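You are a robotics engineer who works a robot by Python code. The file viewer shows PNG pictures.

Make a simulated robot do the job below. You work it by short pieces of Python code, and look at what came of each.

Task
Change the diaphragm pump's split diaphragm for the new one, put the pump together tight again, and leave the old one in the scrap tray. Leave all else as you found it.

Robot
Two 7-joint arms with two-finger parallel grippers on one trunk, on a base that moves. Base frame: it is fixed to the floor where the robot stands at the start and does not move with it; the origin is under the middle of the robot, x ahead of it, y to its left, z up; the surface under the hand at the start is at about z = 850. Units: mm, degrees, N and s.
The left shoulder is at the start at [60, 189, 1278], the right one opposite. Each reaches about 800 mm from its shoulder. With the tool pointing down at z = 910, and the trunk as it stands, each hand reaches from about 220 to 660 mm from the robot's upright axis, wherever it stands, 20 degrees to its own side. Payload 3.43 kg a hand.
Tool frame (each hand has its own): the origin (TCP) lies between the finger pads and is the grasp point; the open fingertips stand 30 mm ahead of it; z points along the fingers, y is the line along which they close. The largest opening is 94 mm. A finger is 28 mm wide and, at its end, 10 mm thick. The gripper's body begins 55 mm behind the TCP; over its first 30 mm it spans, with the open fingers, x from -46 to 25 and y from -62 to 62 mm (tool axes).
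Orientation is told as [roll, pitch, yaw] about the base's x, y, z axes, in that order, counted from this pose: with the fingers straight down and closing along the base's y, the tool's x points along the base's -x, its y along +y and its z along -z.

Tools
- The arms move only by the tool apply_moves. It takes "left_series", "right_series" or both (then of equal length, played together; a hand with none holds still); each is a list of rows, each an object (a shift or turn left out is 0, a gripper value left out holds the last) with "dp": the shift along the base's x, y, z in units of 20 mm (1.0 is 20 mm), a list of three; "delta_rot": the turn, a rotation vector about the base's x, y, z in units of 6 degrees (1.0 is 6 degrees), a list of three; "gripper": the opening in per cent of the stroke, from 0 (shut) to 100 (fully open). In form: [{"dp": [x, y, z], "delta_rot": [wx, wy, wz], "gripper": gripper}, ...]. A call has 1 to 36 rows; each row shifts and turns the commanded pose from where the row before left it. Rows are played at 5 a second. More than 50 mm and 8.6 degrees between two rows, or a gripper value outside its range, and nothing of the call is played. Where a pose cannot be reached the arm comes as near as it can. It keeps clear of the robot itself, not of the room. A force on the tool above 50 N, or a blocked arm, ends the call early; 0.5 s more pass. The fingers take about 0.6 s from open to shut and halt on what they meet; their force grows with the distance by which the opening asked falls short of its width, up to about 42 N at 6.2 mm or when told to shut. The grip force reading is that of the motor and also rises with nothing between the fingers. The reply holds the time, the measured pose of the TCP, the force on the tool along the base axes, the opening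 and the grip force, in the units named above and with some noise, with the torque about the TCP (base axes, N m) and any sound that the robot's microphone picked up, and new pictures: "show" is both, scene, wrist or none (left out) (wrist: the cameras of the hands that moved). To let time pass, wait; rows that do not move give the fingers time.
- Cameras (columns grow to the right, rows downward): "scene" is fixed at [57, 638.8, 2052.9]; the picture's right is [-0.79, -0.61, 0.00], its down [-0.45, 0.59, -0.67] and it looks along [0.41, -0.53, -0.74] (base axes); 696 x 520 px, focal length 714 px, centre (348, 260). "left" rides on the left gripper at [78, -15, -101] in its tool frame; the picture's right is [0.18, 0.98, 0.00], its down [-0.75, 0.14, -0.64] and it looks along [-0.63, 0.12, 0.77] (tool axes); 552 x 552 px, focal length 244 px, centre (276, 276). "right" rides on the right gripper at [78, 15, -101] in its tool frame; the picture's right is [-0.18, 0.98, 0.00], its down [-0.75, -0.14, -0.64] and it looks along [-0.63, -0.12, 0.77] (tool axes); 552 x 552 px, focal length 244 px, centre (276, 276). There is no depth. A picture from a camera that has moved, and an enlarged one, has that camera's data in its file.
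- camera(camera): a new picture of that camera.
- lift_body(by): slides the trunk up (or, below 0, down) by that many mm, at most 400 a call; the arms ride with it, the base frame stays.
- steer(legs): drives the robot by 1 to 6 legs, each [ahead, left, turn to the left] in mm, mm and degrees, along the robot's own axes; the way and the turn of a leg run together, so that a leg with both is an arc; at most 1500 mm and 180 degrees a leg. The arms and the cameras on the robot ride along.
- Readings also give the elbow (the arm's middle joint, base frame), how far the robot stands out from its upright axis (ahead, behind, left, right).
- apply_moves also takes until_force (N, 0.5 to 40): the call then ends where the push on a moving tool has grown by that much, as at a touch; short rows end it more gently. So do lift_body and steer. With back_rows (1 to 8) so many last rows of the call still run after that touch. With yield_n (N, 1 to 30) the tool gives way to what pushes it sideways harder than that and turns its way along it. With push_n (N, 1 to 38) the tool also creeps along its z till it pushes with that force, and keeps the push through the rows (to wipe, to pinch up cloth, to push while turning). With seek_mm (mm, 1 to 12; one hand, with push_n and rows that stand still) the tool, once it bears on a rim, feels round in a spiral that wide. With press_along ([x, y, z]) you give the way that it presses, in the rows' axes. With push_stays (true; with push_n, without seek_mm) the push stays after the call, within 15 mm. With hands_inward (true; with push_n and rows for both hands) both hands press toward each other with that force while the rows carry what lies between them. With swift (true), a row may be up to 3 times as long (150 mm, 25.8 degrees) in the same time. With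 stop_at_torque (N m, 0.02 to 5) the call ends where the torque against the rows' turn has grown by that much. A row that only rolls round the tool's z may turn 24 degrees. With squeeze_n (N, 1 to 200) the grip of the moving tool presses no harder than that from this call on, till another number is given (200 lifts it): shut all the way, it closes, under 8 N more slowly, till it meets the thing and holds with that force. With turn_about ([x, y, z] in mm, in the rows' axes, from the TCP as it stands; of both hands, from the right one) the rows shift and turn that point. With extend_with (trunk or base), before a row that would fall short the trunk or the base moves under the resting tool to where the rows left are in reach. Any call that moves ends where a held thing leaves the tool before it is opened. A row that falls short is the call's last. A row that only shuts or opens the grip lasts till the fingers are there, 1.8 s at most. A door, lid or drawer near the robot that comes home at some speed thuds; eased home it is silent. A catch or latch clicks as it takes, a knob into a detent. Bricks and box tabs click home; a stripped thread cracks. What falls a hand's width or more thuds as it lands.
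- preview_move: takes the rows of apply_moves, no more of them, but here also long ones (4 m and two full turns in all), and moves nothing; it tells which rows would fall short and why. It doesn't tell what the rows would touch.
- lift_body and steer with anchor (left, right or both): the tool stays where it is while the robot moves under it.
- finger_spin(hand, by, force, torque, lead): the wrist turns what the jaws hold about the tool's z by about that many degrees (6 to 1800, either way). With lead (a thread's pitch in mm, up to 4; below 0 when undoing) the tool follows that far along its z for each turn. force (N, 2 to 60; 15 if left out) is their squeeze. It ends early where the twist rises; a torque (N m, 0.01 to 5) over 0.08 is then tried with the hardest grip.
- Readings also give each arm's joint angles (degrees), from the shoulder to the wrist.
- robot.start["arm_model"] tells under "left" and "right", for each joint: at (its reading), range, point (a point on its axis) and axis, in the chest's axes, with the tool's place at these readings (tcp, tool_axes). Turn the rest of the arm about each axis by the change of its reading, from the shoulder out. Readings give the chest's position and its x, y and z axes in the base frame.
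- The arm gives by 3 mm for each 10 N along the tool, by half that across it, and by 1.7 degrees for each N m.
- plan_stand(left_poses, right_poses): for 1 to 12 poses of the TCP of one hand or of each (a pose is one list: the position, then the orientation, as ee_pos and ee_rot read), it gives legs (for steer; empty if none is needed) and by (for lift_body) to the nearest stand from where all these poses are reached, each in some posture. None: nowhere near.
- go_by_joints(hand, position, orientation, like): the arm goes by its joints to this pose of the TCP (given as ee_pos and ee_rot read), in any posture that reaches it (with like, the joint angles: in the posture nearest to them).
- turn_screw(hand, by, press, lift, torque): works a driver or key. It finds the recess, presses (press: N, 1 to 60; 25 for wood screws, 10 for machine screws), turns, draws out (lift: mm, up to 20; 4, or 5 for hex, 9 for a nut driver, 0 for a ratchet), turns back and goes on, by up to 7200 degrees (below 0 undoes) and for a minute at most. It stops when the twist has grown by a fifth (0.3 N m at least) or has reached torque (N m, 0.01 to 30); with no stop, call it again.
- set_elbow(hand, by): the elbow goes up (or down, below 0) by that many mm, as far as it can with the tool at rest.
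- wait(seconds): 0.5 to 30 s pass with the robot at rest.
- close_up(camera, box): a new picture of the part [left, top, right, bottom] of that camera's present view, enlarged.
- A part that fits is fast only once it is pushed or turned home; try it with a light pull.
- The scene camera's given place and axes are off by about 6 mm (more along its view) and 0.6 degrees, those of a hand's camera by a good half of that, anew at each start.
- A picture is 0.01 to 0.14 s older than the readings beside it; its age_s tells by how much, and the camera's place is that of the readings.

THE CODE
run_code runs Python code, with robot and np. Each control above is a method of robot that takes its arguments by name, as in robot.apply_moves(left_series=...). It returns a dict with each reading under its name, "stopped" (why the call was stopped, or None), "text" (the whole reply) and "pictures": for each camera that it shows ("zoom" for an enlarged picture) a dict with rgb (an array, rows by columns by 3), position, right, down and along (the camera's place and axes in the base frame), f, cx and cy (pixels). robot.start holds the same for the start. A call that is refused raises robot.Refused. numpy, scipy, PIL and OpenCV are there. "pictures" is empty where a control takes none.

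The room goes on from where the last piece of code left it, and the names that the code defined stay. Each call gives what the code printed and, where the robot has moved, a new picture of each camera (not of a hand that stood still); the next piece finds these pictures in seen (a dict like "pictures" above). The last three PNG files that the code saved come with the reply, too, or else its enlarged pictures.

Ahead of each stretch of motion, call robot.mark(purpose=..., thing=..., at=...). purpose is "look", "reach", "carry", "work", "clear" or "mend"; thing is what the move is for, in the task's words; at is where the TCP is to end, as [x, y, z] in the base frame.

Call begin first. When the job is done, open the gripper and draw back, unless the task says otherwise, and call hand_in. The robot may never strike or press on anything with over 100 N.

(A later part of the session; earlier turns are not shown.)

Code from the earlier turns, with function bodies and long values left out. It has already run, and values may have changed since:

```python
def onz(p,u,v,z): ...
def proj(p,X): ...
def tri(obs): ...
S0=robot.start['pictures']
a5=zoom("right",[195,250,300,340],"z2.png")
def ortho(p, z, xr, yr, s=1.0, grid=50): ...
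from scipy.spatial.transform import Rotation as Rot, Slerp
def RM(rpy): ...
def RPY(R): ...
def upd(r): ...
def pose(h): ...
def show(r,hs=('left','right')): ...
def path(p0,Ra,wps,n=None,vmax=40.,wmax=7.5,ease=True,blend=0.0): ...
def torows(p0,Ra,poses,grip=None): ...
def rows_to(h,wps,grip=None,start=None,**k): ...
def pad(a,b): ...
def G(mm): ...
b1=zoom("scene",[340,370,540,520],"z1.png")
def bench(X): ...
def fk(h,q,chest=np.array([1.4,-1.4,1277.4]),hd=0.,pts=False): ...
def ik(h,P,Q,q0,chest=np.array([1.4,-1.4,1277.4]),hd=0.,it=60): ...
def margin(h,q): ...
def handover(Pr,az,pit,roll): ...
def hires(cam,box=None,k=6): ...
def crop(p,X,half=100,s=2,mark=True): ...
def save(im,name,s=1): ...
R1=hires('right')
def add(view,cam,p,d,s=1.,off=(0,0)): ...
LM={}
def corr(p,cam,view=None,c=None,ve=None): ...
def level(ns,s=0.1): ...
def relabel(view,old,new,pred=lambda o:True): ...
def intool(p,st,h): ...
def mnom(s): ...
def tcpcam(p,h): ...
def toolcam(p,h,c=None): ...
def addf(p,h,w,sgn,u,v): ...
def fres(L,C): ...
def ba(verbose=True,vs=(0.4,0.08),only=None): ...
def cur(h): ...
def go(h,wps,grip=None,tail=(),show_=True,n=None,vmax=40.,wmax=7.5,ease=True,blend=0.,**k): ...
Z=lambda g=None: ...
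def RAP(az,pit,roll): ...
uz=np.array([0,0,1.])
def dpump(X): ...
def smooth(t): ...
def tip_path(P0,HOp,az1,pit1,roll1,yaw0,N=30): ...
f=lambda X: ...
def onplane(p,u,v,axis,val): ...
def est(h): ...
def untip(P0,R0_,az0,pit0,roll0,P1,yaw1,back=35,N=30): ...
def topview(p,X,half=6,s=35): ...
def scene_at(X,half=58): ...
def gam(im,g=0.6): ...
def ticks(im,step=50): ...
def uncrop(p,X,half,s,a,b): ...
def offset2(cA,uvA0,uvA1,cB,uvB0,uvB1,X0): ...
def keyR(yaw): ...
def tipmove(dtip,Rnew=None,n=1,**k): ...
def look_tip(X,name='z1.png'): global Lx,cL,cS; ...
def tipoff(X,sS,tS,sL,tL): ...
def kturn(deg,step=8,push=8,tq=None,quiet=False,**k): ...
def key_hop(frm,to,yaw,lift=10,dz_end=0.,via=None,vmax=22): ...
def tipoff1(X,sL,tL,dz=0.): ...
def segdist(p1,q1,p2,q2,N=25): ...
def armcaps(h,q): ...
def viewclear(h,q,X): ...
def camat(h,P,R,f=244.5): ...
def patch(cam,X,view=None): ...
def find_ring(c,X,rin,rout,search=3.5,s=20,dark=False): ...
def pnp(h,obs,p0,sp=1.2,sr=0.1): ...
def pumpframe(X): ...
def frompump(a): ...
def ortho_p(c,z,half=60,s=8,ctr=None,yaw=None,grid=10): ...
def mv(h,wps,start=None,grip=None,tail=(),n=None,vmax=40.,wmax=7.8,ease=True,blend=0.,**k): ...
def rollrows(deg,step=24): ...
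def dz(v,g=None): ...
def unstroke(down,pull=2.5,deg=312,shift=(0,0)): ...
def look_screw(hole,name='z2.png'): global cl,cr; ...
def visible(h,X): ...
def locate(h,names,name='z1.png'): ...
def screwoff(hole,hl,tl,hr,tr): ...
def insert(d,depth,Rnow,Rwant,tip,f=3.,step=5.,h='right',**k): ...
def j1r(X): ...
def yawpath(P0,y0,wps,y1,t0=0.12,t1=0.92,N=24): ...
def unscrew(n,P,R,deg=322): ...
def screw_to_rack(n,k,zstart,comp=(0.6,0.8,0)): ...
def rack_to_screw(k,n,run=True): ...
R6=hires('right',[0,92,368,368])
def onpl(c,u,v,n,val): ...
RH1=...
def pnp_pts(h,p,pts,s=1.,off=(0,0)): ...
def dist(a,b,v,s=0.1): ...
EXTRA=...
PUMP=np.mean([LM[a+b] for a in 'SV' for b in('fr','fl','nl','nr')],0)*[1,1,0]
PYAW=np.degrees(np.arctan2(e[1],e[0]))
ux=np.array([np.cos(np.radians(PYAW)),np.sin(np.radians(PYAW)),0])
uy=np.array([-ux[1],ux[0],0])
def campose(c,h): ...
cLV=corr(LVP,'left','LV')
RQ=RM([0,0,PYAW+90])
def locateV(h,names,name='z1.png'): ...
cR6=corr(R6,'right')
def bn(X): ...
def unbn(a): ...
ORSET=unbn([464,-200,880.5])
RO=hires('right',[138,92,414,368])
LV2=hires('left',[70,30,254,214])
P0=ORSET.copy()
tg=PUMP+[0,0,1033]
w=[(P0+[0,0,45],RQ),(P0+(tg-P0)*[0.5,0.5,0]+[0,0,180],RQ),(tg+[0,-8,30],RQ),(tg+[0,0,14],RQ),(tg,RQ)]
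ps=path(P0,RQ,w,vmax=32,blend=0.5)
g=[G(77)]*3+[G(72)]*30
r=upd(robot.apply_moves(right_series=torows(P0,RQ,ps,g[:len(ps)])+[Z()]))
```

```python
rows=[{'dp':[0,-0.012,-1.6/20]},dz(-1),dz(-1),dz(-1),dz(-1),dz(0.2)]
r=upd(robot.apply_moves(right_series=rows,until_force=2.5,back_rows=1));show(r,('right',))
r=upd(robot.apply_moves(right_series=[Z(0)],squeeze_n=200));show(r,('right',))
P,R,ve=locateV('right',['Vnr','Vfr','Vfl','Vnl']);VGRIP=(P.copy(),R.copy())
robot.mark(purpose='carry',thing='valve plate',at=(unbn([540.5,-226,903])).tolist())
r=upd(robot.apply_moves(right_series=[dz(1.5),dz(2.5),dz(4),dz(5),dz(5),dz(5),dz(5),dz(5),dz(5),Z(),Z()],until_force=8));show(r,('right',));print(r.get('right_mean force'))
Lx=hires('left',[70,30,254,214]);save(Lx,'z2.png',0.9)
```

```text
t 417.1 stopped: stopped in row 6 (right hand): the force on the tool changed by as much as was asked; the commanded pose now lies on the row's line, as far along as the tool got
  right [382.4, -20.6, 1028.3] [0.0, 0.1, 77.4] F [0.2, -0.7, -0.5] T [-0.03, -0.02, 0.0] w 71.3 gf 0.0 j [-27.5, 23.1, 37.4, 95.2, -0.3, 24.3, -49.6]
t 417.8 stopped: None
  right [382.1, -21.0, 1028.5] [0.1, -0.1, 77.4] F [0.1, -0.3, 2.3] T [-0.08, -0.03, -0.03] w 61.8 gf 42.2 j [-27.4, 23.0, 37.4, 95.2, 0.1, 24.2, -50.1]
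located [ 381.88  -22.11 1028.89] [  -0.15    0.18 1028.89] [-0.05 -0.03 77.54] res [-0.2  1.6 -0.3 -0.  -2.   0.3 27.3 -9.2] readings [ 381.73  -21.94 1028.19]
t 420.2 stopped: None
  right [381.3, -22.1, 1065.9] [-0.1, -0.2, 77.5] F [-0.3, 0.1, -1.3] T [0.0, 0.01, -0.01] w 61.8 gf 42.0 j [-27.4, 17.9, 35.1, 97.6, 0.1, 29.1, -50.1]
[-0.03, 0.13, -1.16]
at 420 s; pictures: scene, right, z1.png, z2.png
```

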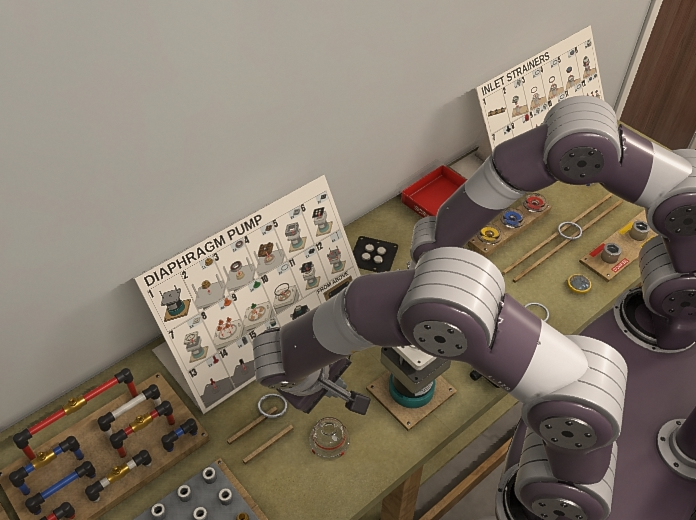

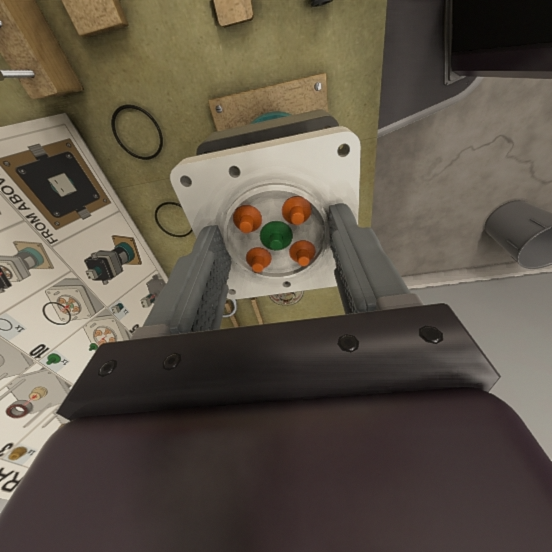

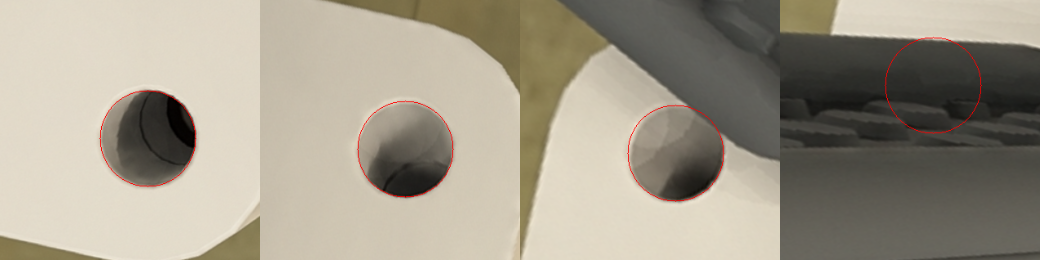

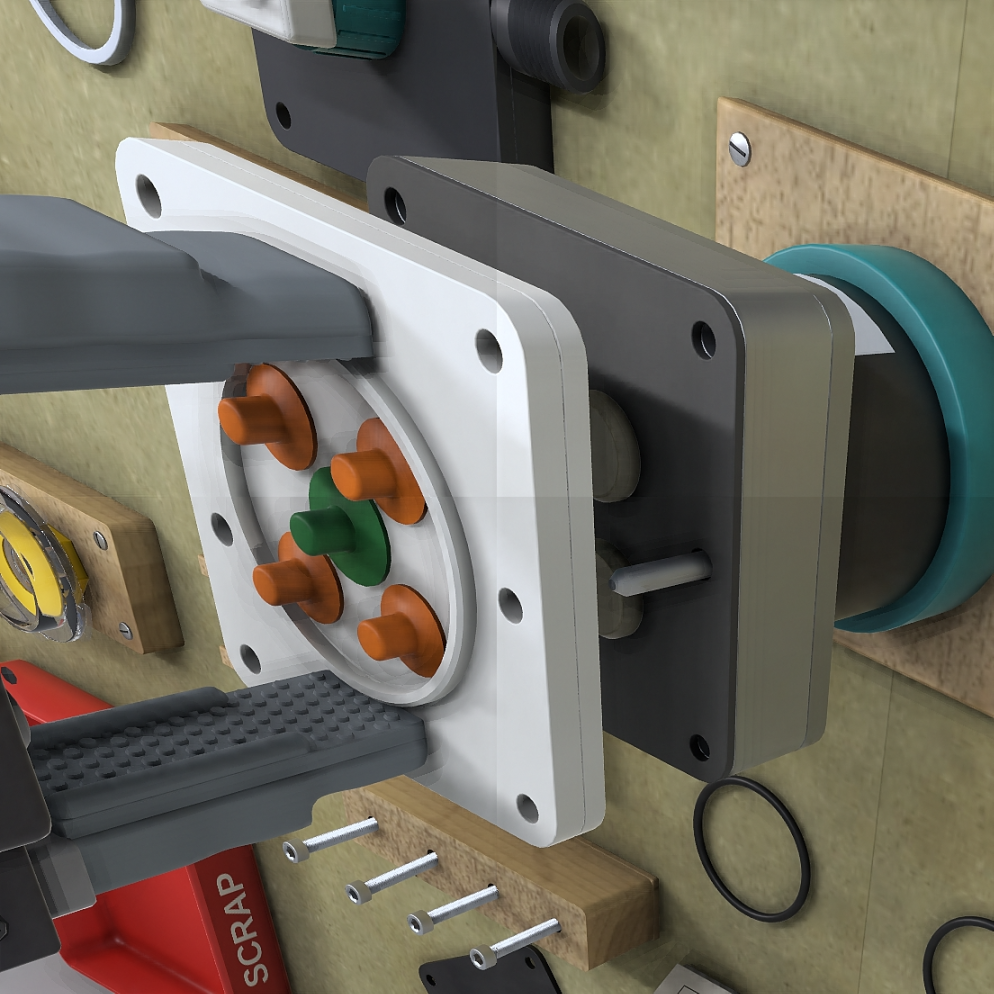

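```python
P0=PUMP+[0,0,1066.5];VSET=unbn([540.5,-228,902.5])
w=[(P0+(VSET-P0)*[0.42,0.42,0]+[0,0,2],RQ),(VSET+(P0-VSET)*[0.04,0.04,0]+[0,0,100],RQ),(VSET+[0,0,60],RQ),(VSET+[0,0,8],RQ)]
ps=path(P0,RQ,w,vmax=24,blend=0.8);print([bn(q).round() for q,Q in ps])
r=upd(robot.apply_moves(right_series=torows(P0,RQ,ps)));show(r,('right',))
r=upd(robot.apply_moves(right_series=[dz(-4),dz(-2),dz(-1.5),dz(-1.5),dz(-1.5),dz(-1.5),dz(-1.5)],until_force=2.5));show(r,('right',))
RV1=hires('right',[92,46,460,322]);save(RV1,'z1.png',0.5)
LD=hires('left',[70,30,254,214]);save(LD,'z2.png',0.9)
```

```text
[array([ 384.,   51., 1067.]), array([ 394.,   33., 1067.]), array([ 405.,   13., 1067.]), array([ 416.,   -7., 1068.]), array([ 427.,  -27., 1068.]), array([ 439.,  -47., 1068.]), array([ 450.,  -66., 1065.]), array([ 460.,  -85., 1058.]), array([ 471., -104., 1050.]), array([ 481., -122., 1042.]), array([ 492., -141., 1034.]), array([ 502., -160., 1026.]), array([ 513., -178., 1019.]), array([ 523., -197., 1011.]), array([ 532., -213., 1000.]), array([ 537., -223.,  981.]), array([ 540., -227.,  959.]), array([ 541., -228.,  937.]), array([ 541., -228.,  920.]), array([ 541., -228.,  910.])]
t 425.3 stopped: None
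  right [479.1, -338.6, 911.4] [-0.1, -0.2, 77.5] F [-0.4, 1.0, -1.1] T [0.01, 0.02, 0.01] w 61.8 gf 42.0 j [19.9, 54.1, 31.3, 67.8, 0.6, 26.5, -97.9]
t 427.0 stopped: stopped in row 6 (right hand): the force on the tool changed by as much as was asked; the commanded pose now lies on the row's line, as far along as the tool got
  right [477.0, -337.7, 904.1] [-0.1, -0.2, 77.5] F [0.4, 0.3, -0.7] T [0.0, -0.02, 0.03] w 61.8 gf 41.9 j [20.0, 55.4, 31.4, 67.0, 0.6, 26.0, -98.0]
at 427 s; pictures: scene, right, z1.png, z2.png
```

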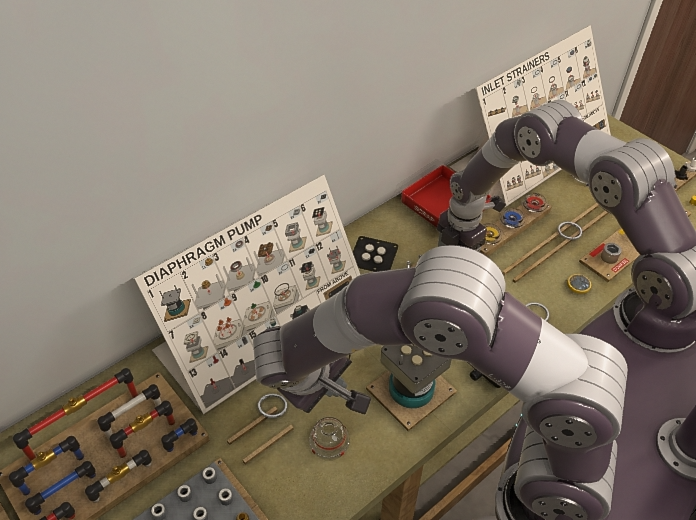

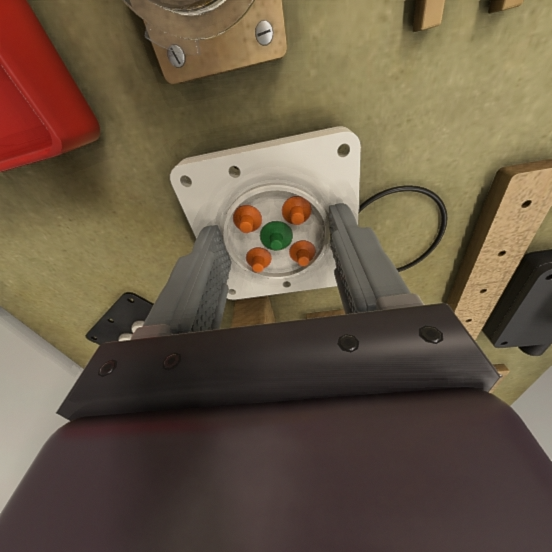

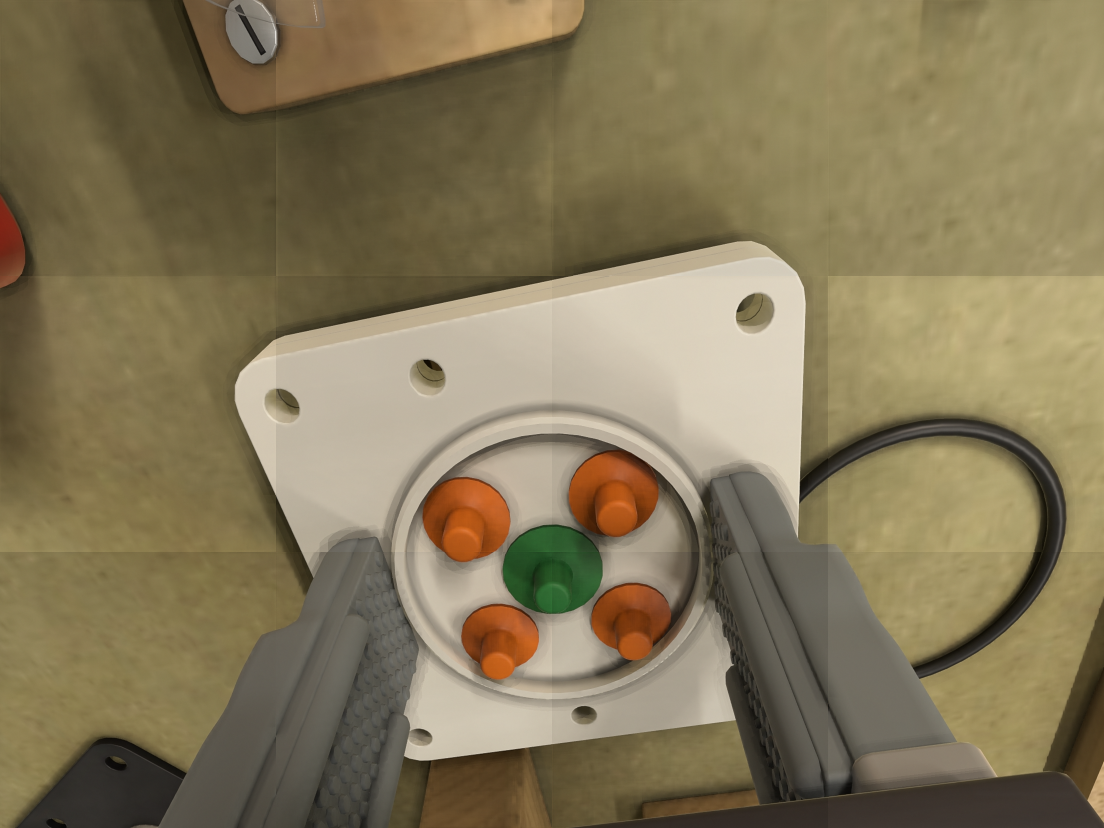

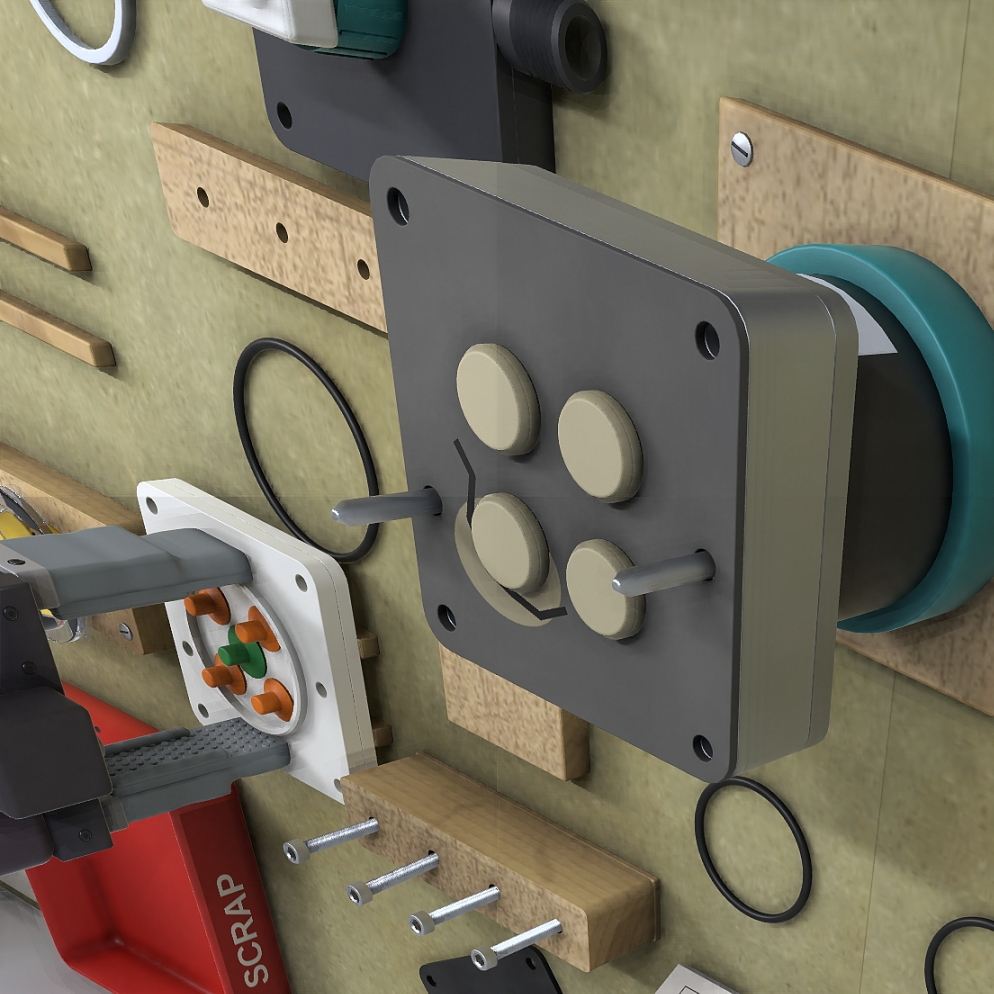

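```python
cH=corr(RH1,'right');cb1=corr(b1,'scene')
print('cam',bn(cH['position']))
for z in(0,100,150,200,250,300,400,800):
    print(z,'brown line',bn(onz(cH,500/.6,192/.6,z))[0].round(),bn(onz(cH,100/.6,289/.6,z))[0].round(),'| edge low',bn(onz(cH,500/.6,206/.6,z))[0].round(),'| scene beam: top back, top front, low front',[bn(onz(cb1,450,v,z))[0].round() for v in(352,378,402)],'| base corner',bn(onz(cH,560/.6,80/.6,z)).round(),bn(onz(cH,470/.6,108/.6,z)).round())
save(RH1['rgb'][0:600,500:1300],'z1.png',1.2)
save(b1,'z2.png',1.5)
```

```text
cam [ 244.02 -105.47 1022.35]
0 brown line 320.0 325.0 | edge low 330.0 | scene beam: top back, top front, low front [np.float64(389.0), np.float64(373.0), np.float64(357.0)] | base corner [250. -54.   0.] [ 254. -136.    0.]
100 brown line 312.0 317.0 | edge low 322.0 | scene beam: top back, top front, low front [np.float64(366.0), np.float64(350.0), np.float64(336.0)] | base corner [249. -59. 100.] [ 253. -133.  100.]
150 brown line 308.0 313.0 | edge low 318.0 | scene beam: top back, top front, low front [np.float64(354.0), np.float64(339.0), np.float64(325.0)] | base corner [249. -62. 150.] [ 253. -132.  150.]
200 brown line 305.0 309.0 | edge low 313.0 | scene beam: top back, top front, low front [np.float64(342.0), np.float64(327.0), np.float64(314.0)] | base corner [249. -64. 200.] [ 252. -130.  200.]
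250 brown line 301.0 305.0 | edge low 309.0 | scene beam: top back, top front, low front [np.float64(331.0), np.float64(316.0), np.float64(303.0)] | base corner [248. -67. 250.] [ 252. -129.  250.]
300 brown line 297.0 301.0 | edge low 305.0 | scene beam: top back, top front, low front [np.float64(319.0), np.float64(305.0), np.float64(292.0)] | base corner [248. -69. 300.] [ 251. -127.  300.]
400 brown line 290.0 294.0 | edge low 296.0 | scene beam: top back, top front, low front [np.float64(295.0), np.float64(282.0), np.float64(270.0)] | base corner [248. -74. 400.] [ 250. -124.  400.]
800 brown line 260.0 262.0 | edge low 263.0 | scene beam: top back, top front, low front [np.float64(202.0), np.float64(191.0), np.float64(182.0)] | base corner [245. -94. 800.] [ 246. -112.  800.]
at 427 s; pictures: z1.png, z2.png
```

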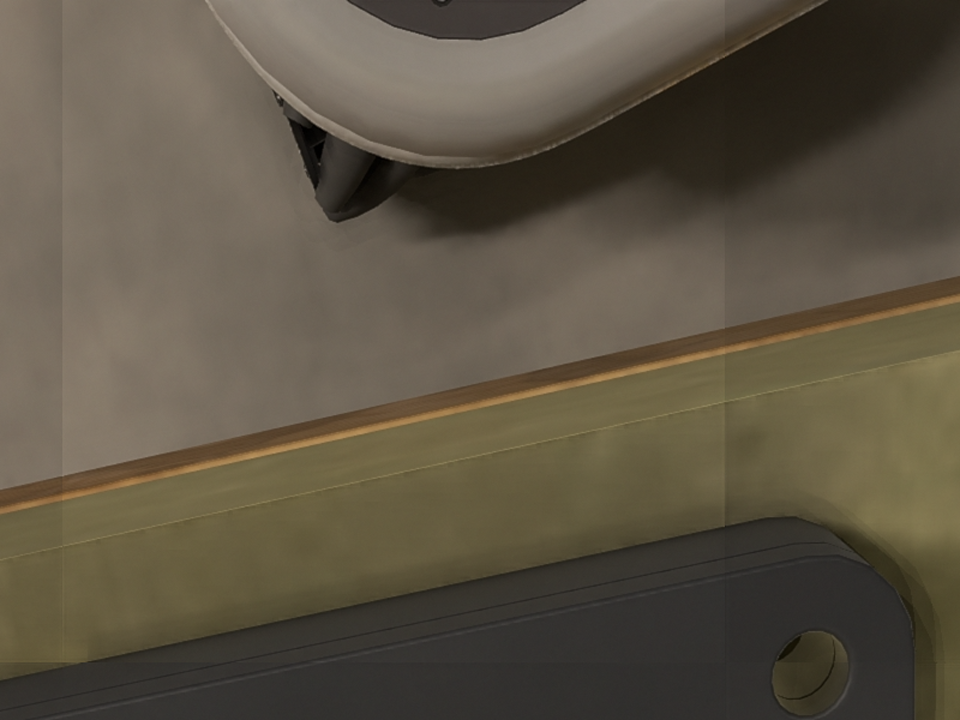

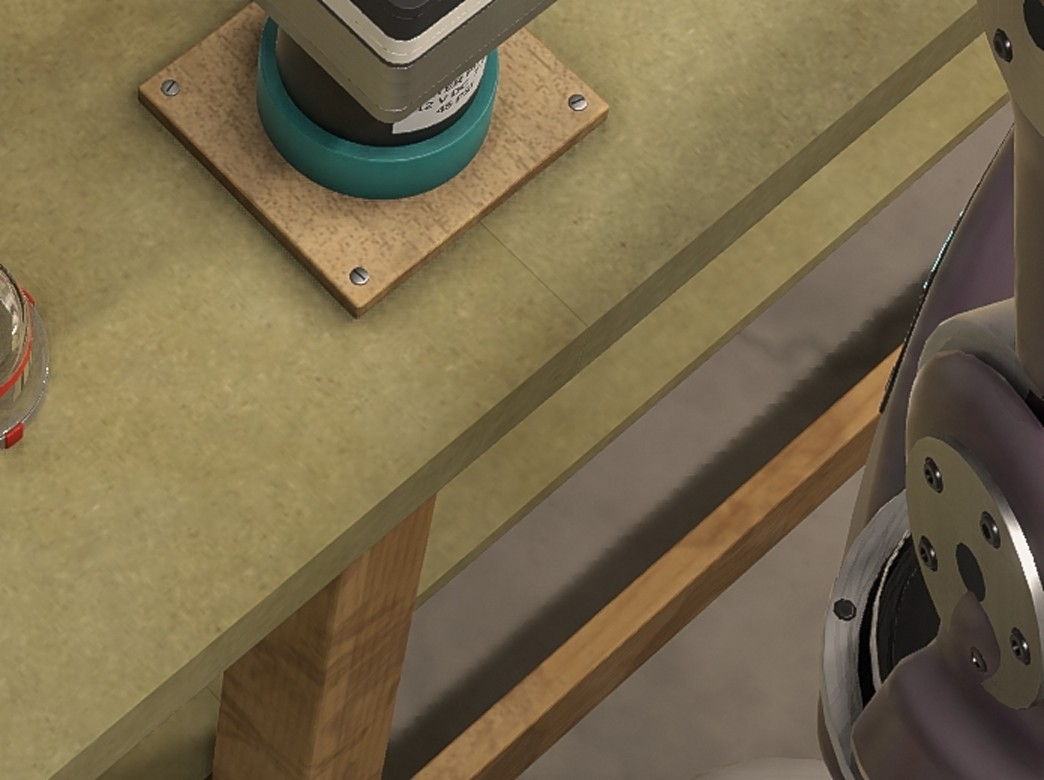

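```python
DC=(LM['D1']+LM['D3'])/2
cR0=corr(a5,'right','R0')
for z in(880,885,890): print(z,[bn(onz(cR0,u,v,z)).round() for u,v in((80,178),(443,175),(441,425),(131,428))])
print('floor',[bn(onz(cR0,u,v,852)).round() for u,v in((150,377),(432,377))],'foot',[bn(onz(cR0,u,v,850)).round() for u,v in((95,128),(440,128))])
print('rim',tri([(cR0,443,175),(cR6,440/.5,503/.5)]),tri([(cR0,80,178),(cR6,84/.5,565/.5)]))
def reach(P,R,a,b,th,dzs=(-120,-90,-60,-30,0)):
    base=np.array([1.9,-3.3,0])+a*ux+b*uy;out=[]
    for d_ in dzs:
        q,e=ik('right',np.array(P,float),R,[10,70,10,50,0,45,60],base+[0,2,1277.4+d_],th,it=150);out.append(round(e,1))
    return out
for a,b,th in((38,0,0),(36,0,4),(30,0,10),(24,0,15),(24,-60,15),(15,-60,20),(10,-100,25)):
    cor=a+max(285*np.cos(np.radians(27.6-th)),0)
    print((a,b,th),'corner',round(cor),'dia',reach(DC*[1,1,0]+[0,0,884],RM([0,0,-69.9]),a,b,th),'tray',reach(unbn([684,-362,886]),RM([0,0,77]),a,b,th))
```

```text
880 [array([ 631., -439.,  880.]), array([ 624., -291.,  880.]), array([ 782., -285.,  880.]), array([ 790., -436.,  880.])]
885 [array([ 627., -437.,  885.]), array([ 620., -291.,  885.]), array([ 776., -286.,  885.]), array([ 783., -434.,  885.])]
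890 [array([ 623., -435.,  890.]), array([ 616., -292.,  890.]), array([ 769., -286.,  890.]), array([ 777., -432.,  890.])]
floor [array([ 784., -430.,  852.]), array([ 779., -290.,  852.])] foot [array([ 629., -438.,  850.]), array([ 623., -292.,  850.])]
rim (array([ 541.83, -420.06,  884.12]), [0.15, 0.15]) (array([ 515.73, -563.5 ,  883.56]), [1.29, 1.29])
(38, 0, 0) corner 291 dia [np.float64(0.2), np.float64(0.1), np.float64(0.2), np.float64(0.0), np.float64(0.2)] tray [np.float64(11.9), np.float64(10.1), np.float64(9.7), np.float64(10.8), np.float64(13.8)]
(36, 0, 4) corner 297 dia [np.float64(0.0), np.float64(0.0), np.float64(0.1), np.float64(0.0), np.float64(0.1)] tray [np.float64(8.1), np.float64(6.1), np.float64(5.5), np.float64(6.4), np.float64(9.6)]
(30, 0, 10) corner 302 dia [np.float64(0.0), np.float64(0.0), np.float64(0.0), np.float64(0.0), np.float64(0.0)] tray [np.float64(5.5), np.float64(3.5), np.float64(2.8), np.float64(3.5), np.float64(5.9)]
(24, 0, 15) corner 302 dia [np.float64(0.0), np.float64(0.0), np.float64(0.0), np.float64(0.1), np.float64(0.1)] tray [np.float64(4.7), np.float64(2.7), np.float64(1.9), np.float64(2.6), np.float64(4.9)]
(24, -60, 15) corner 302 dia [np.float64(0.0), np.float64(0.0), np.float64(0.0), np.float64(0.0), np.float64(0.0)] tray [np.float64(0.1), np.float64(0.1), np.float64(0.1), np.float64(0.1), np.float64(0.0)]
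(15, -60, 20) corner 297 dia [np.float64(0.0), np.float64(0.0), np.float64(0.0), np.float64(0.1), np.float64(0.1)] tray [np.float64(0.0), np.float64(0.0), np.float64(0.0), np.float64(0.0), np.float64(0.0)]
(10, -100, 25) corner 295 dia [np.float64(0.1), np.float64(0.1), np.float64(0.1), np.float64(0.1), np.float64(0.2)] tray [np.float64(0.1), np.float64(0.1), np.float64(0.1), np.float64(0.1), np.float64(0.1)]
at 427 s; pictures: none, as the robot has not moved
```

```python
robot.mark(purpose='clear',thing='valve plate',at=(VSET+[0,0,45]).tolist())
r=upd(robot.apply_moves(right_series=[Z(G(72))]))
P0=VSET.copy();tg=PUMP+[0,0,1020]
w=[(P0+[0,0,70],RQ),(P0+(tg-P0)*[0.5,0.5,0]+[0,0,150],RQ),(tg+[4,-8,42],RQ),(tg+[0,0,22],RQ),(tg,RQ)]
ps=path(P0,RQ,w,vmax=32,blend=0.5);print([pumpframe(q).round() for q,Q in ps])
robot.mark(purpose='reach',thing='split diaphragm',at=(PUMP+[0,0,1015]).tolist())
g=[G(72)]*3+[G(58)]*30
r=upd(robot.apply_moves(right_series=torows(P0,RQ,ps,g[:len(ps)])+[Z()]));show(r,('right',))
RD=hires('right',[138,46,414,322]);save(RD,'z1.png',0.65)
```

```text
[array([ 163., -290.,  920.]), array([ 163., -290.,  948.]), array([ 159., -283.,  974.]), array([ 146., -260.,  989.]), array([ 132., -236., 1002.]), array([ 119., -211., 1016.]), array([ 105., -186., 1030.]), array([  91., -162., 1043.]), array([  77., -136., 1053.]), array([  62., -109., 1055.]), array([  47.,  -82., 1057.]), array([  32.,  -55., 1059.]), array([  17.,  -27., 1061.]), array([   4.,   -5., 1053.]), array([   0.,   -0., 1032.]), array([   0.,    0., 1020.])]
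t 432.5 stopped: None
  right [381.7, -23.0, 1020.1] [-0.2, -0.2, 77.5] F [0.3, -0.1, 0.2] T [0.02, -0.02, 0.01] w 58.0 gf 0.2 j [-27.4, 24.0, 38.0, 94.8, -0.1, 22.8, -49.9]
at 433 s; pictures: scene, right, z1.png
```

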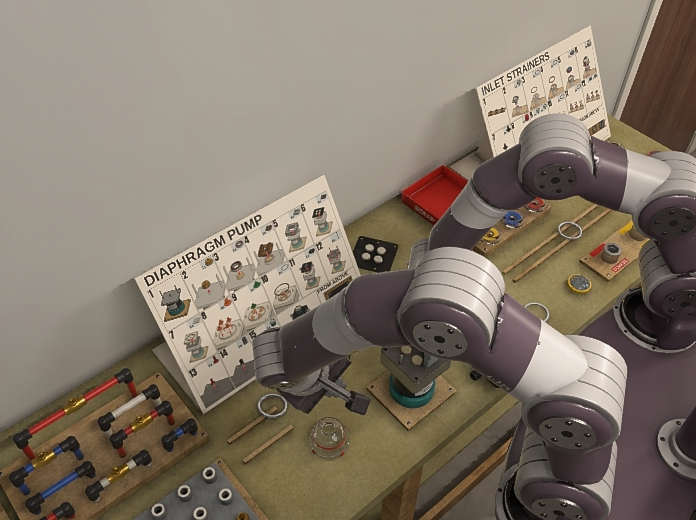

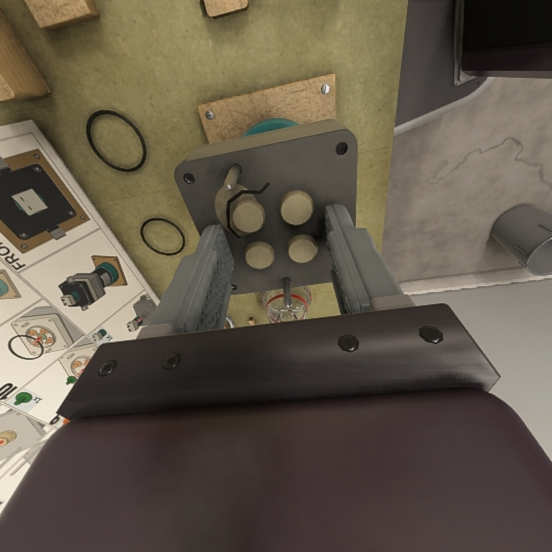

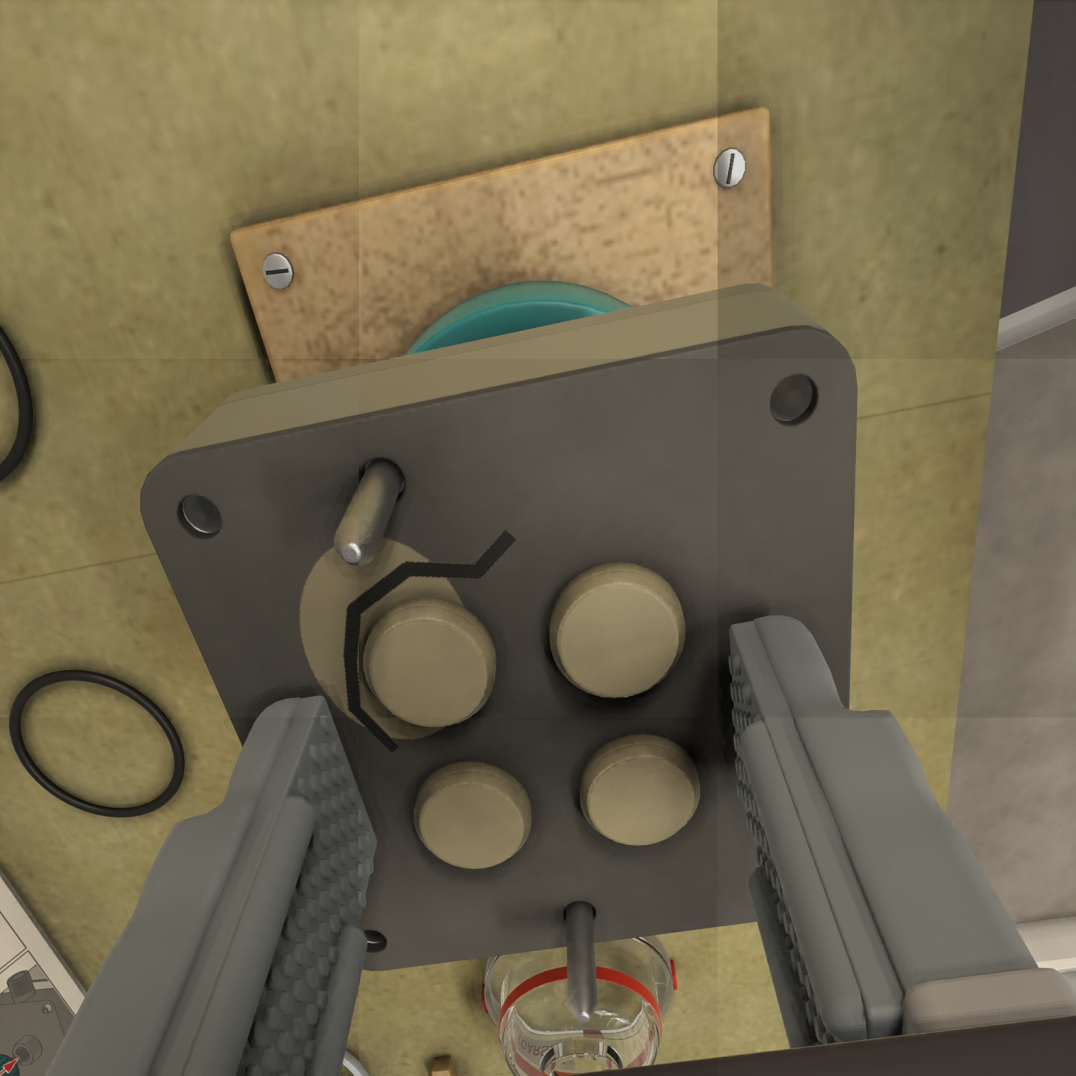

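```python
add('RD','right',RD,dict(Gnr=(794,398),Gfr=(200,514),Bnr=(730,168),Bfr=(278,271),PinL=(585,1015),PinR=(352,552),Pnr=(615,640),Pfr=(429,671),Pnl=(640,798),Pfl=(473,825)),0.65)
add('LD','left',LD,dict(Gnr=(398,206),Gnl=(708,340),Gfl=(704,746),Gfr=(447,617),Bnr=(741,149),T2=(363,269),T3=(281,232),T4=(203,196),PinL=(615,584),PinR=(336,513),Pnr=(489,399),Pnl=(592,446),Pfl=(598,590),Pfr=(502,542)),0.9)
LM['Gnl']=frompump([-40,40,984]);LM['Gfl']=frompump([40,40,984])
EXTRA+=[level(['Gnr','Gnl','Gfl','Gfr']),dist('Gnr','Gfr',80),dist('Gnr','Gnl',80),dist('Gnl','Gfl',80)]
ba(vs=(0.9,0.1),only=[])
for n in('Gnr','Gnl','Gfl','Gfr','Pnr','Pnl','Pfl','Pfr','PinL','PinR','Vnr','Snr'): print(n,pumpframe(LM[n]))
P,R=campose(corr(RD,'right','RD'),'right');print(pumpframe(P),RPY(R))
```

```text
rms 0.5005340753200319 cost 44.39704158729445
left [ 1.72  2.57  5.12 -0.08 -0.12 -0.23] +- [0.26 0.51 0.62 0.08 0.09 0.09]
right [-0.04  0.45  5.16  0.06 -0.18 -0.11] +- [0.27 0.51 0.52 0.08 0.09 0.09]
scene [  1.95   4.27 -10.27  -0.22   0.72  -0.1 ] +- [2.43 2.61 2.32 0.1  0.1  0.11]
  L0 [ 0.83 -0.16  0.25  0.02  0.04  0.07]
  L1 [-0.62 -0.39 -0.16  0.02 -0.05  0.02]
  LD [-0.22  0.06 -0.72  0.01  0.01 -0.  ]
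  LV [-1.21 -0.91  0.78 -0.01 -0.08 -0.05]
  R0 [ 0.82 -0.09 -0.36  0.    0.03  0.03]
  R1 [ 0.75 -0.01 -0.28  0.02 -0.03 -0.02]
  RD [ 0.02  0.2  -0.38 -0.03 -0.02 -0.02]
  RV [ 0.47  0.63  0.51 -0.01  0.08 -0.05]
Gnr [-40.11 -40.06 983.48]
Gnl [-39.96  39.97 983.46]
Gfl [ 40.    40.15 983.45]
Gfr [ 39.89 -40.2  983.47]
Pnr [-13.69 -14.12 988.43]
Pnl [-14.01  13.87 988.04]
Pfl [ 13.85  14.13 988.28]
Pfr [ 13.87 -14.14 988.26]
PinL [  -0.1    39.98 1009.63]
PinR [  13.92  -39.98 1009.75]
Vnr [-40.13 -39.85 998.14]
Snr [ -39.76  -40.01 1022.59]
[   0.04   -0.12 1019.61] [-0.22 -0.09 77.4 ]
at 433 s; pictures: none, as the robot has not moved
```

```python
w=np.degrees(Rot.from_matrix(RQ@R.T).as_rotvec())*[1,1,0]
rows=[{'dp':[0,0,-3.5/20],'delta_rot':(w/6).tolist()},dz(-1.2),dz(-1),dz(-1),dz(-1),dz(-1),dz(0.3)]
r=upd(robot.apply_moves(right_series=rows,until_force=2.5,back_rows=1));show(r,('right',))
r=upd(robot.apply_moves(right_series=[Z(0)],squeeze_n=25));show(r,('right',))
P,R,ve=locateV('right',['Gnr','Gfr']);DGRIP=(P.copy(),R.copy())
robot.mark(purpose='carry',thing='split diaphragm to the scrap tray',at=unbn([690,-355,890]).tolist())
r=upd(robot.apply_moves(right_series=[dz(1.5),dz(2.5),dz(4)]+[dz(5)]*7+[Z(),Z()],until_force=8));show(r,('right',));print(r.get('right_mean force'))
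Lx=hires('left',[70,30,254,214]);save(Lx,'z2.png',0.9)
```

```text
t 434.2 stopped: None
  right [382.9, -21.5, 1016.6] [-0.2, -0.1, 77.5] F [-0.6, 0.5, 0.5] T [-0.02, 0.0, -0.01] w 58.0 gf 0.0 j [-27.5, 24.9, 38.2, 94.3, -0.1, 22.3, -49.8]
t 435.2 stopped: None
  right [382.8, -21.9, 1017.1] [-0.2, 0.0, 77.4] F [0.9, 0.1, 0.9] T [-0.01, 0.0, 0.03] w 46.4 gf 23.0 j [-27.5, 24.8, 38.2, 94.3, -0.3, 22.5, -49.7]
located [ 381.95  -22.26 1014.28] [  -0.05    0.06 1014.28] [-0.25 -0.01 77.35] res [ 0.  -0.2 -0.   0.2] readings [ 382.65  -21.99 1015.39]
t 437.8 stopped: None
  right [381.9, -22.0, 1058.7] [-0.2, 0.0, 77.4] F [0.6, -0.5, -0.3] T [0.01, 0.02, -0.01] w 46.4 gf 22.2 j [-27.5, 19.1, 35.5, 97.0, -0.2, 28.2, -49.8]
[-0.05, -0.32, -0.43]
at 438 s; pictures: scene, right, z1.png, z2.png
```

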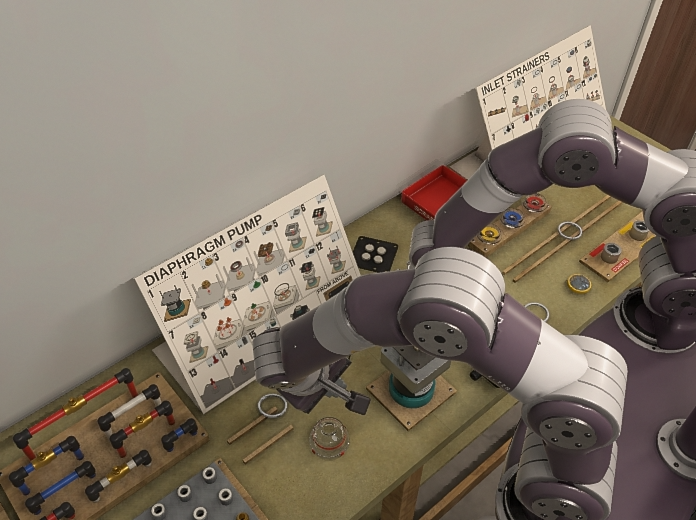

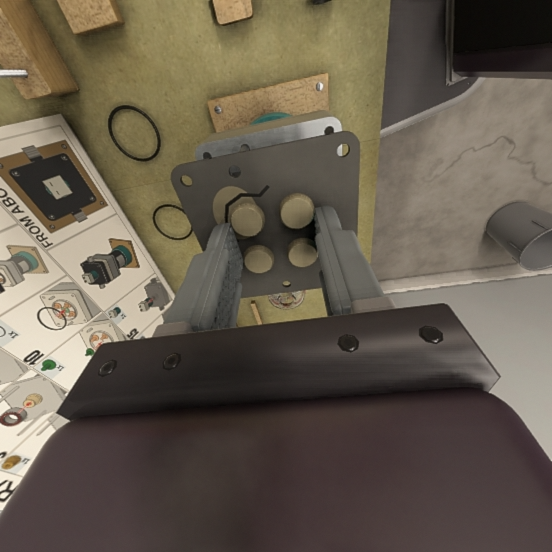

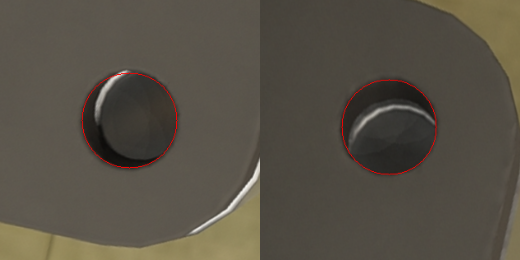

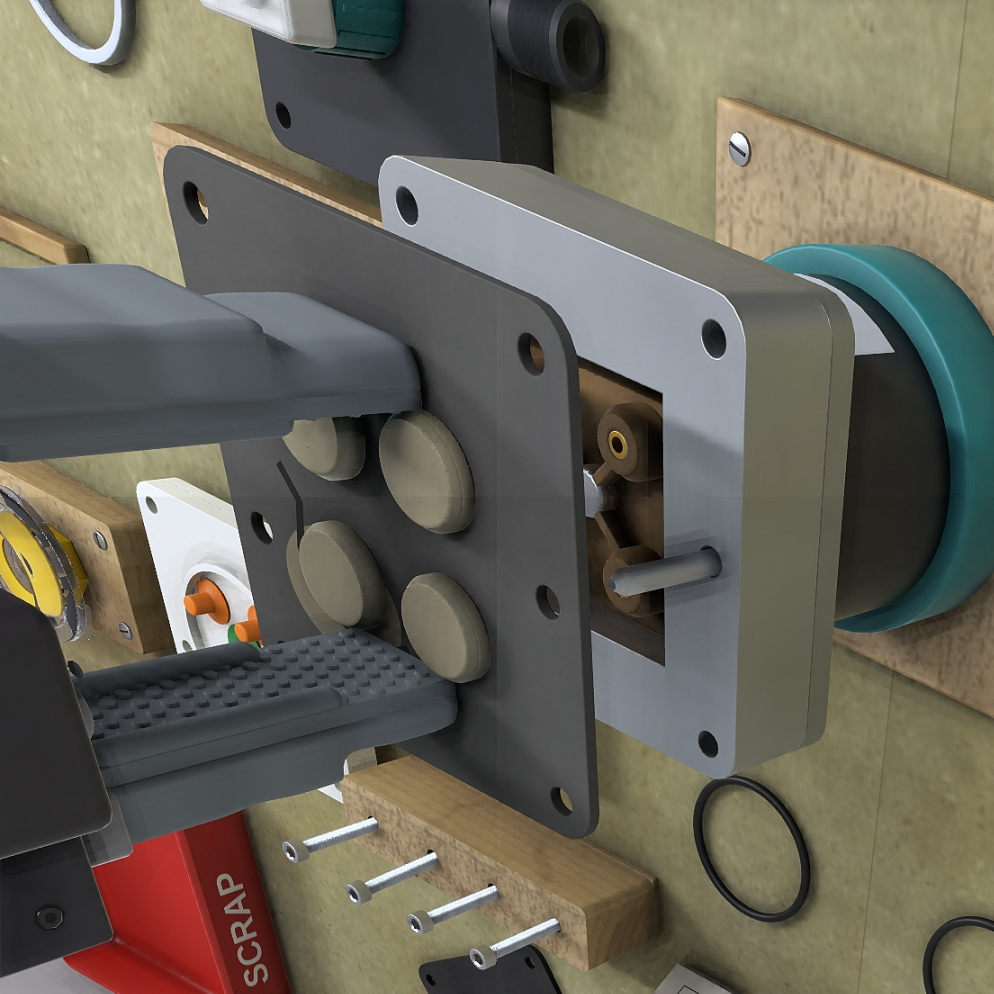

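```python
RDH=hires('right',[138,92,414,322])
mvb=38*ux-15*uy
r=upd(robot.steer(legs=[[round(mvb[0],1),round(mvb[1],1),0]],anchor='left'));print(r['text'])
```

```text
t: 439.4
left_ee_pos: [402.8, 202.4, 1139.1]
left_ee_rot: [-27.9, -4.0, -7.7]
left_force: [0.7, 0.1, -0.8]
left_wrist_torque: [0.01, -0.04, 0.0]
left_width: 3.0
left_finger_force: 41.4
left_joint angles: [22.9, 5.9, 37.8, 101.0, 33.3, 52.2, -56.1]
left_elbow: [232.0, 225.0, 1521.6]
right_ee_pos: [414.0, -44.0, 1059.1]
right_ee_rot: [-0.2, 0.0, 77.4]
right_force: [-0.2, 0.0, -1.3]
right_wrist_torque: [0.03, 0.0, 0.03]
right_width: 46.4
right_finger_force: 22.1
right_joint angles: [-27.5, 19.1, 35.5, 97.0, -0.2, 28.1, -49.7]
right_elbow: [272.5, -120.5, 1484.2]
trunk travel left (down, up): [-845.0, 145.0]
robot x, y, heading: [36.2, -21.0, 0.1]
stands out: [434.0, 248.0, 382.0, 276.0]
chest position: [34.5, -21.3, 1272.5]
chest axes: [[1.0, 0.0, -0.0008], [0.0, 1.0, -0.0013], [0.0008, 0.0013, 1.0]]
at 439 s; pictures: scene, right, 755_zoom.png, 756_zoom.png, 757_zoom.png
```

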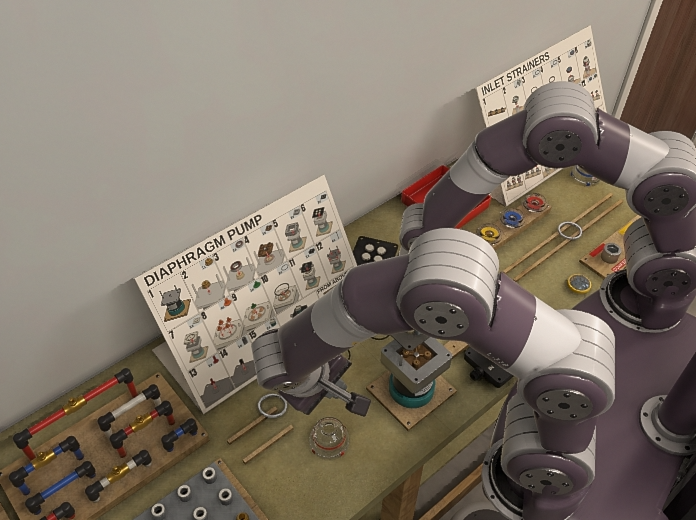

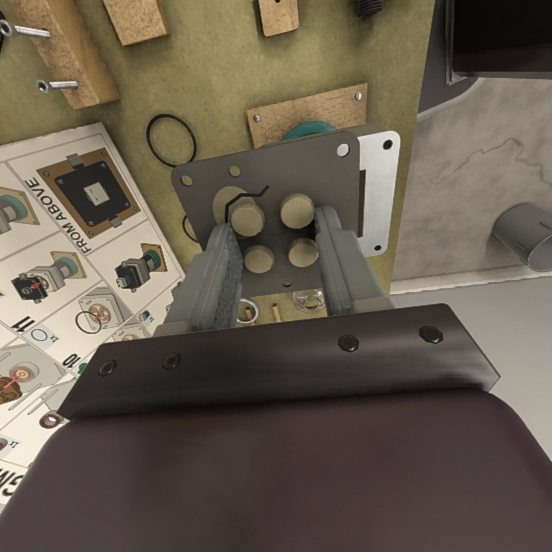

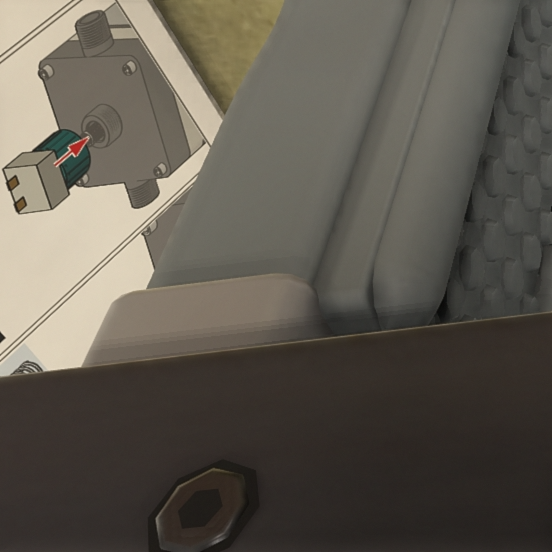

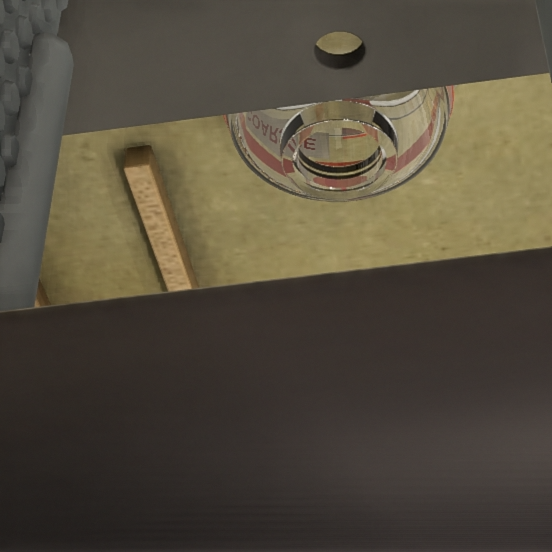

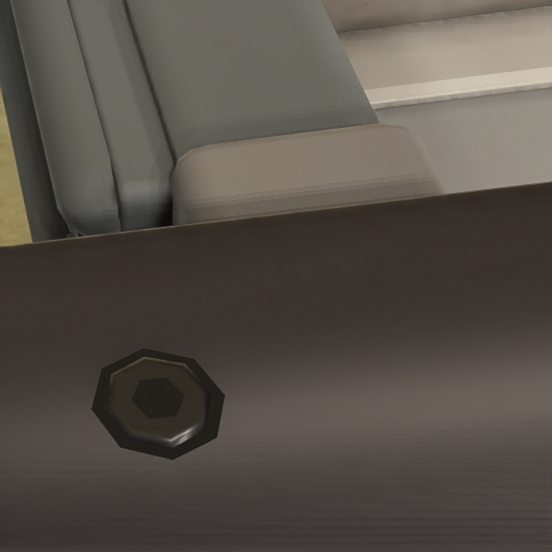

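```python
cS0=corr(S0['scene'],'scene');cR6=corr(R6,'right')
print('strainer board corner',bn(onz(cS0,506,206,850)),bn(onz(cR6,18/.5,472/.5,852)),'pump board corner',bn(onz(cS0,369,303,852)),bn(onz(corr(R1,'right','R1'),416*6,112*6,852)))
P0,R0h=est('right')
def tilt(az,deg): return Rot.from_rotvec(np.radians(-deg)*np.array([-np.sin(np.radians(az)),np.cos(np.radians(az)),0])).as_matrix()
RT=tilt(-30,4)@RM([0,0,PYAW+2]);print(RT[:,2])
ctr=unbn([689,-357,852+4.5]);TT=ctr-RT[:,2]*33.5
w=[(P0+(TT-P0)*[0.5,0.5,0]+[0,0,-20],RM([0,0,30])),(TT+(P0-TT)*[0.05,0.05,0]+[0,0,85],RT),(TT+[0,0,50],RT),(TT+[0,0,9],RT)]
ps=path(P0,RQ,w,vmax=30,wmax=7.8,blend=0.8);print([bn(q).round() for q,Q in ps])
rows=torows(P0,RQ,ps)
print(robot.preview_move(right_series=rows+[dz(-12)])['text'])
```

```text
strainer board corner [ 603.92 -474.46  850.  ] [ 599.25 -469.52  852.  ] pump board corner [592.31 -18.61 852.  ] [593.49 -21.11 852.  ]
[ 0.06 -0.03 -1.  ]
[array([ 423.,   35., 1057.]), array([ 437.,   14., 1055.]), array([ 453.,   -9., 1052.]), array([ 469.,  -33., 1050.]), array([ 485.,  -56., 1048.]), array([ 500.,  -80., 1045.]), array([ 516., -103., 1043.]), array([ 532., -127., 1041.]), array([ 548., -150., 1038.]), array([ 563., -173., 1031.]), array([ 578., -196., 1024.]), array([ 594., -218., 1016.]), array([ 609., -241., 1008.]), array([ 624., -264., 1000.]), array([ 639., -286.,  992.]), array([ 655., -309.,  984.]), array([ 669., -330.,  974.]), array([ 680., -347.,  956.]), array([ 686., -355.,  931.]), array([ 687., -356.,  910.]), array([ 687., -356.,  899.])]
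every row is in reach
at 439 s; pictures: scene
```

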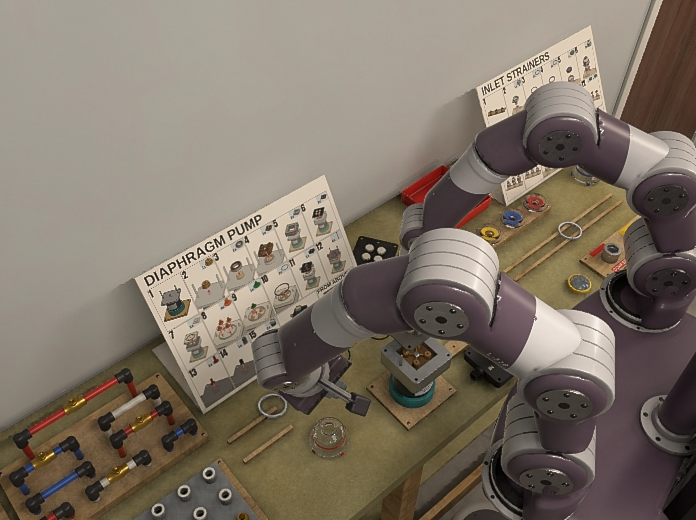

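```python
robot.mark(purpose='carry',thing='split diaphragm to the scrap tray',at=TT.tolist())
r=upd(robot.apply_moves(right_series=rows));show(r,('right',))
r=upd(robot.apply_moves(right_series=[dz(-4),dz(-3),dz(-2),dz(-2),dz(-1.5),dz(-1.5)],until_force=2.0));show(r,('right',))
Rx=hires('right',[46,46,506,322],k=3);save(Rx,'z1.png',0.65)
```

```text
t 444.7 stopped: None
  right [592.5, -497.8, 900.6] [-1.6, -3.5, -10.4] F [-0.5, -0.6, -0.3] T [0.01, -0.02, -0.02] w 46.4 gf 22.0 j [29.8, 90.2, 4.5, 28.5, -0.3, 52.9, -19.3]
t 446.1 stopped: stopped in row 5 (right hand): the force on the tool changed by as much as was asked; the commanded pose now lies on the row's line, as far along as the tool got
  right [592.1, -498.8, 892.9] [-1.6, -3.4, -10.4] F [0.6, -0.7, -0.1] T [-0.01, 0.05, 0.01] w 46.4 gf 22.4 j [29.8, 93.5, 2.4, 26.1, -0.3, 54.1, -19.3]
at 446 s; pictures: scene, right, z1.png
```

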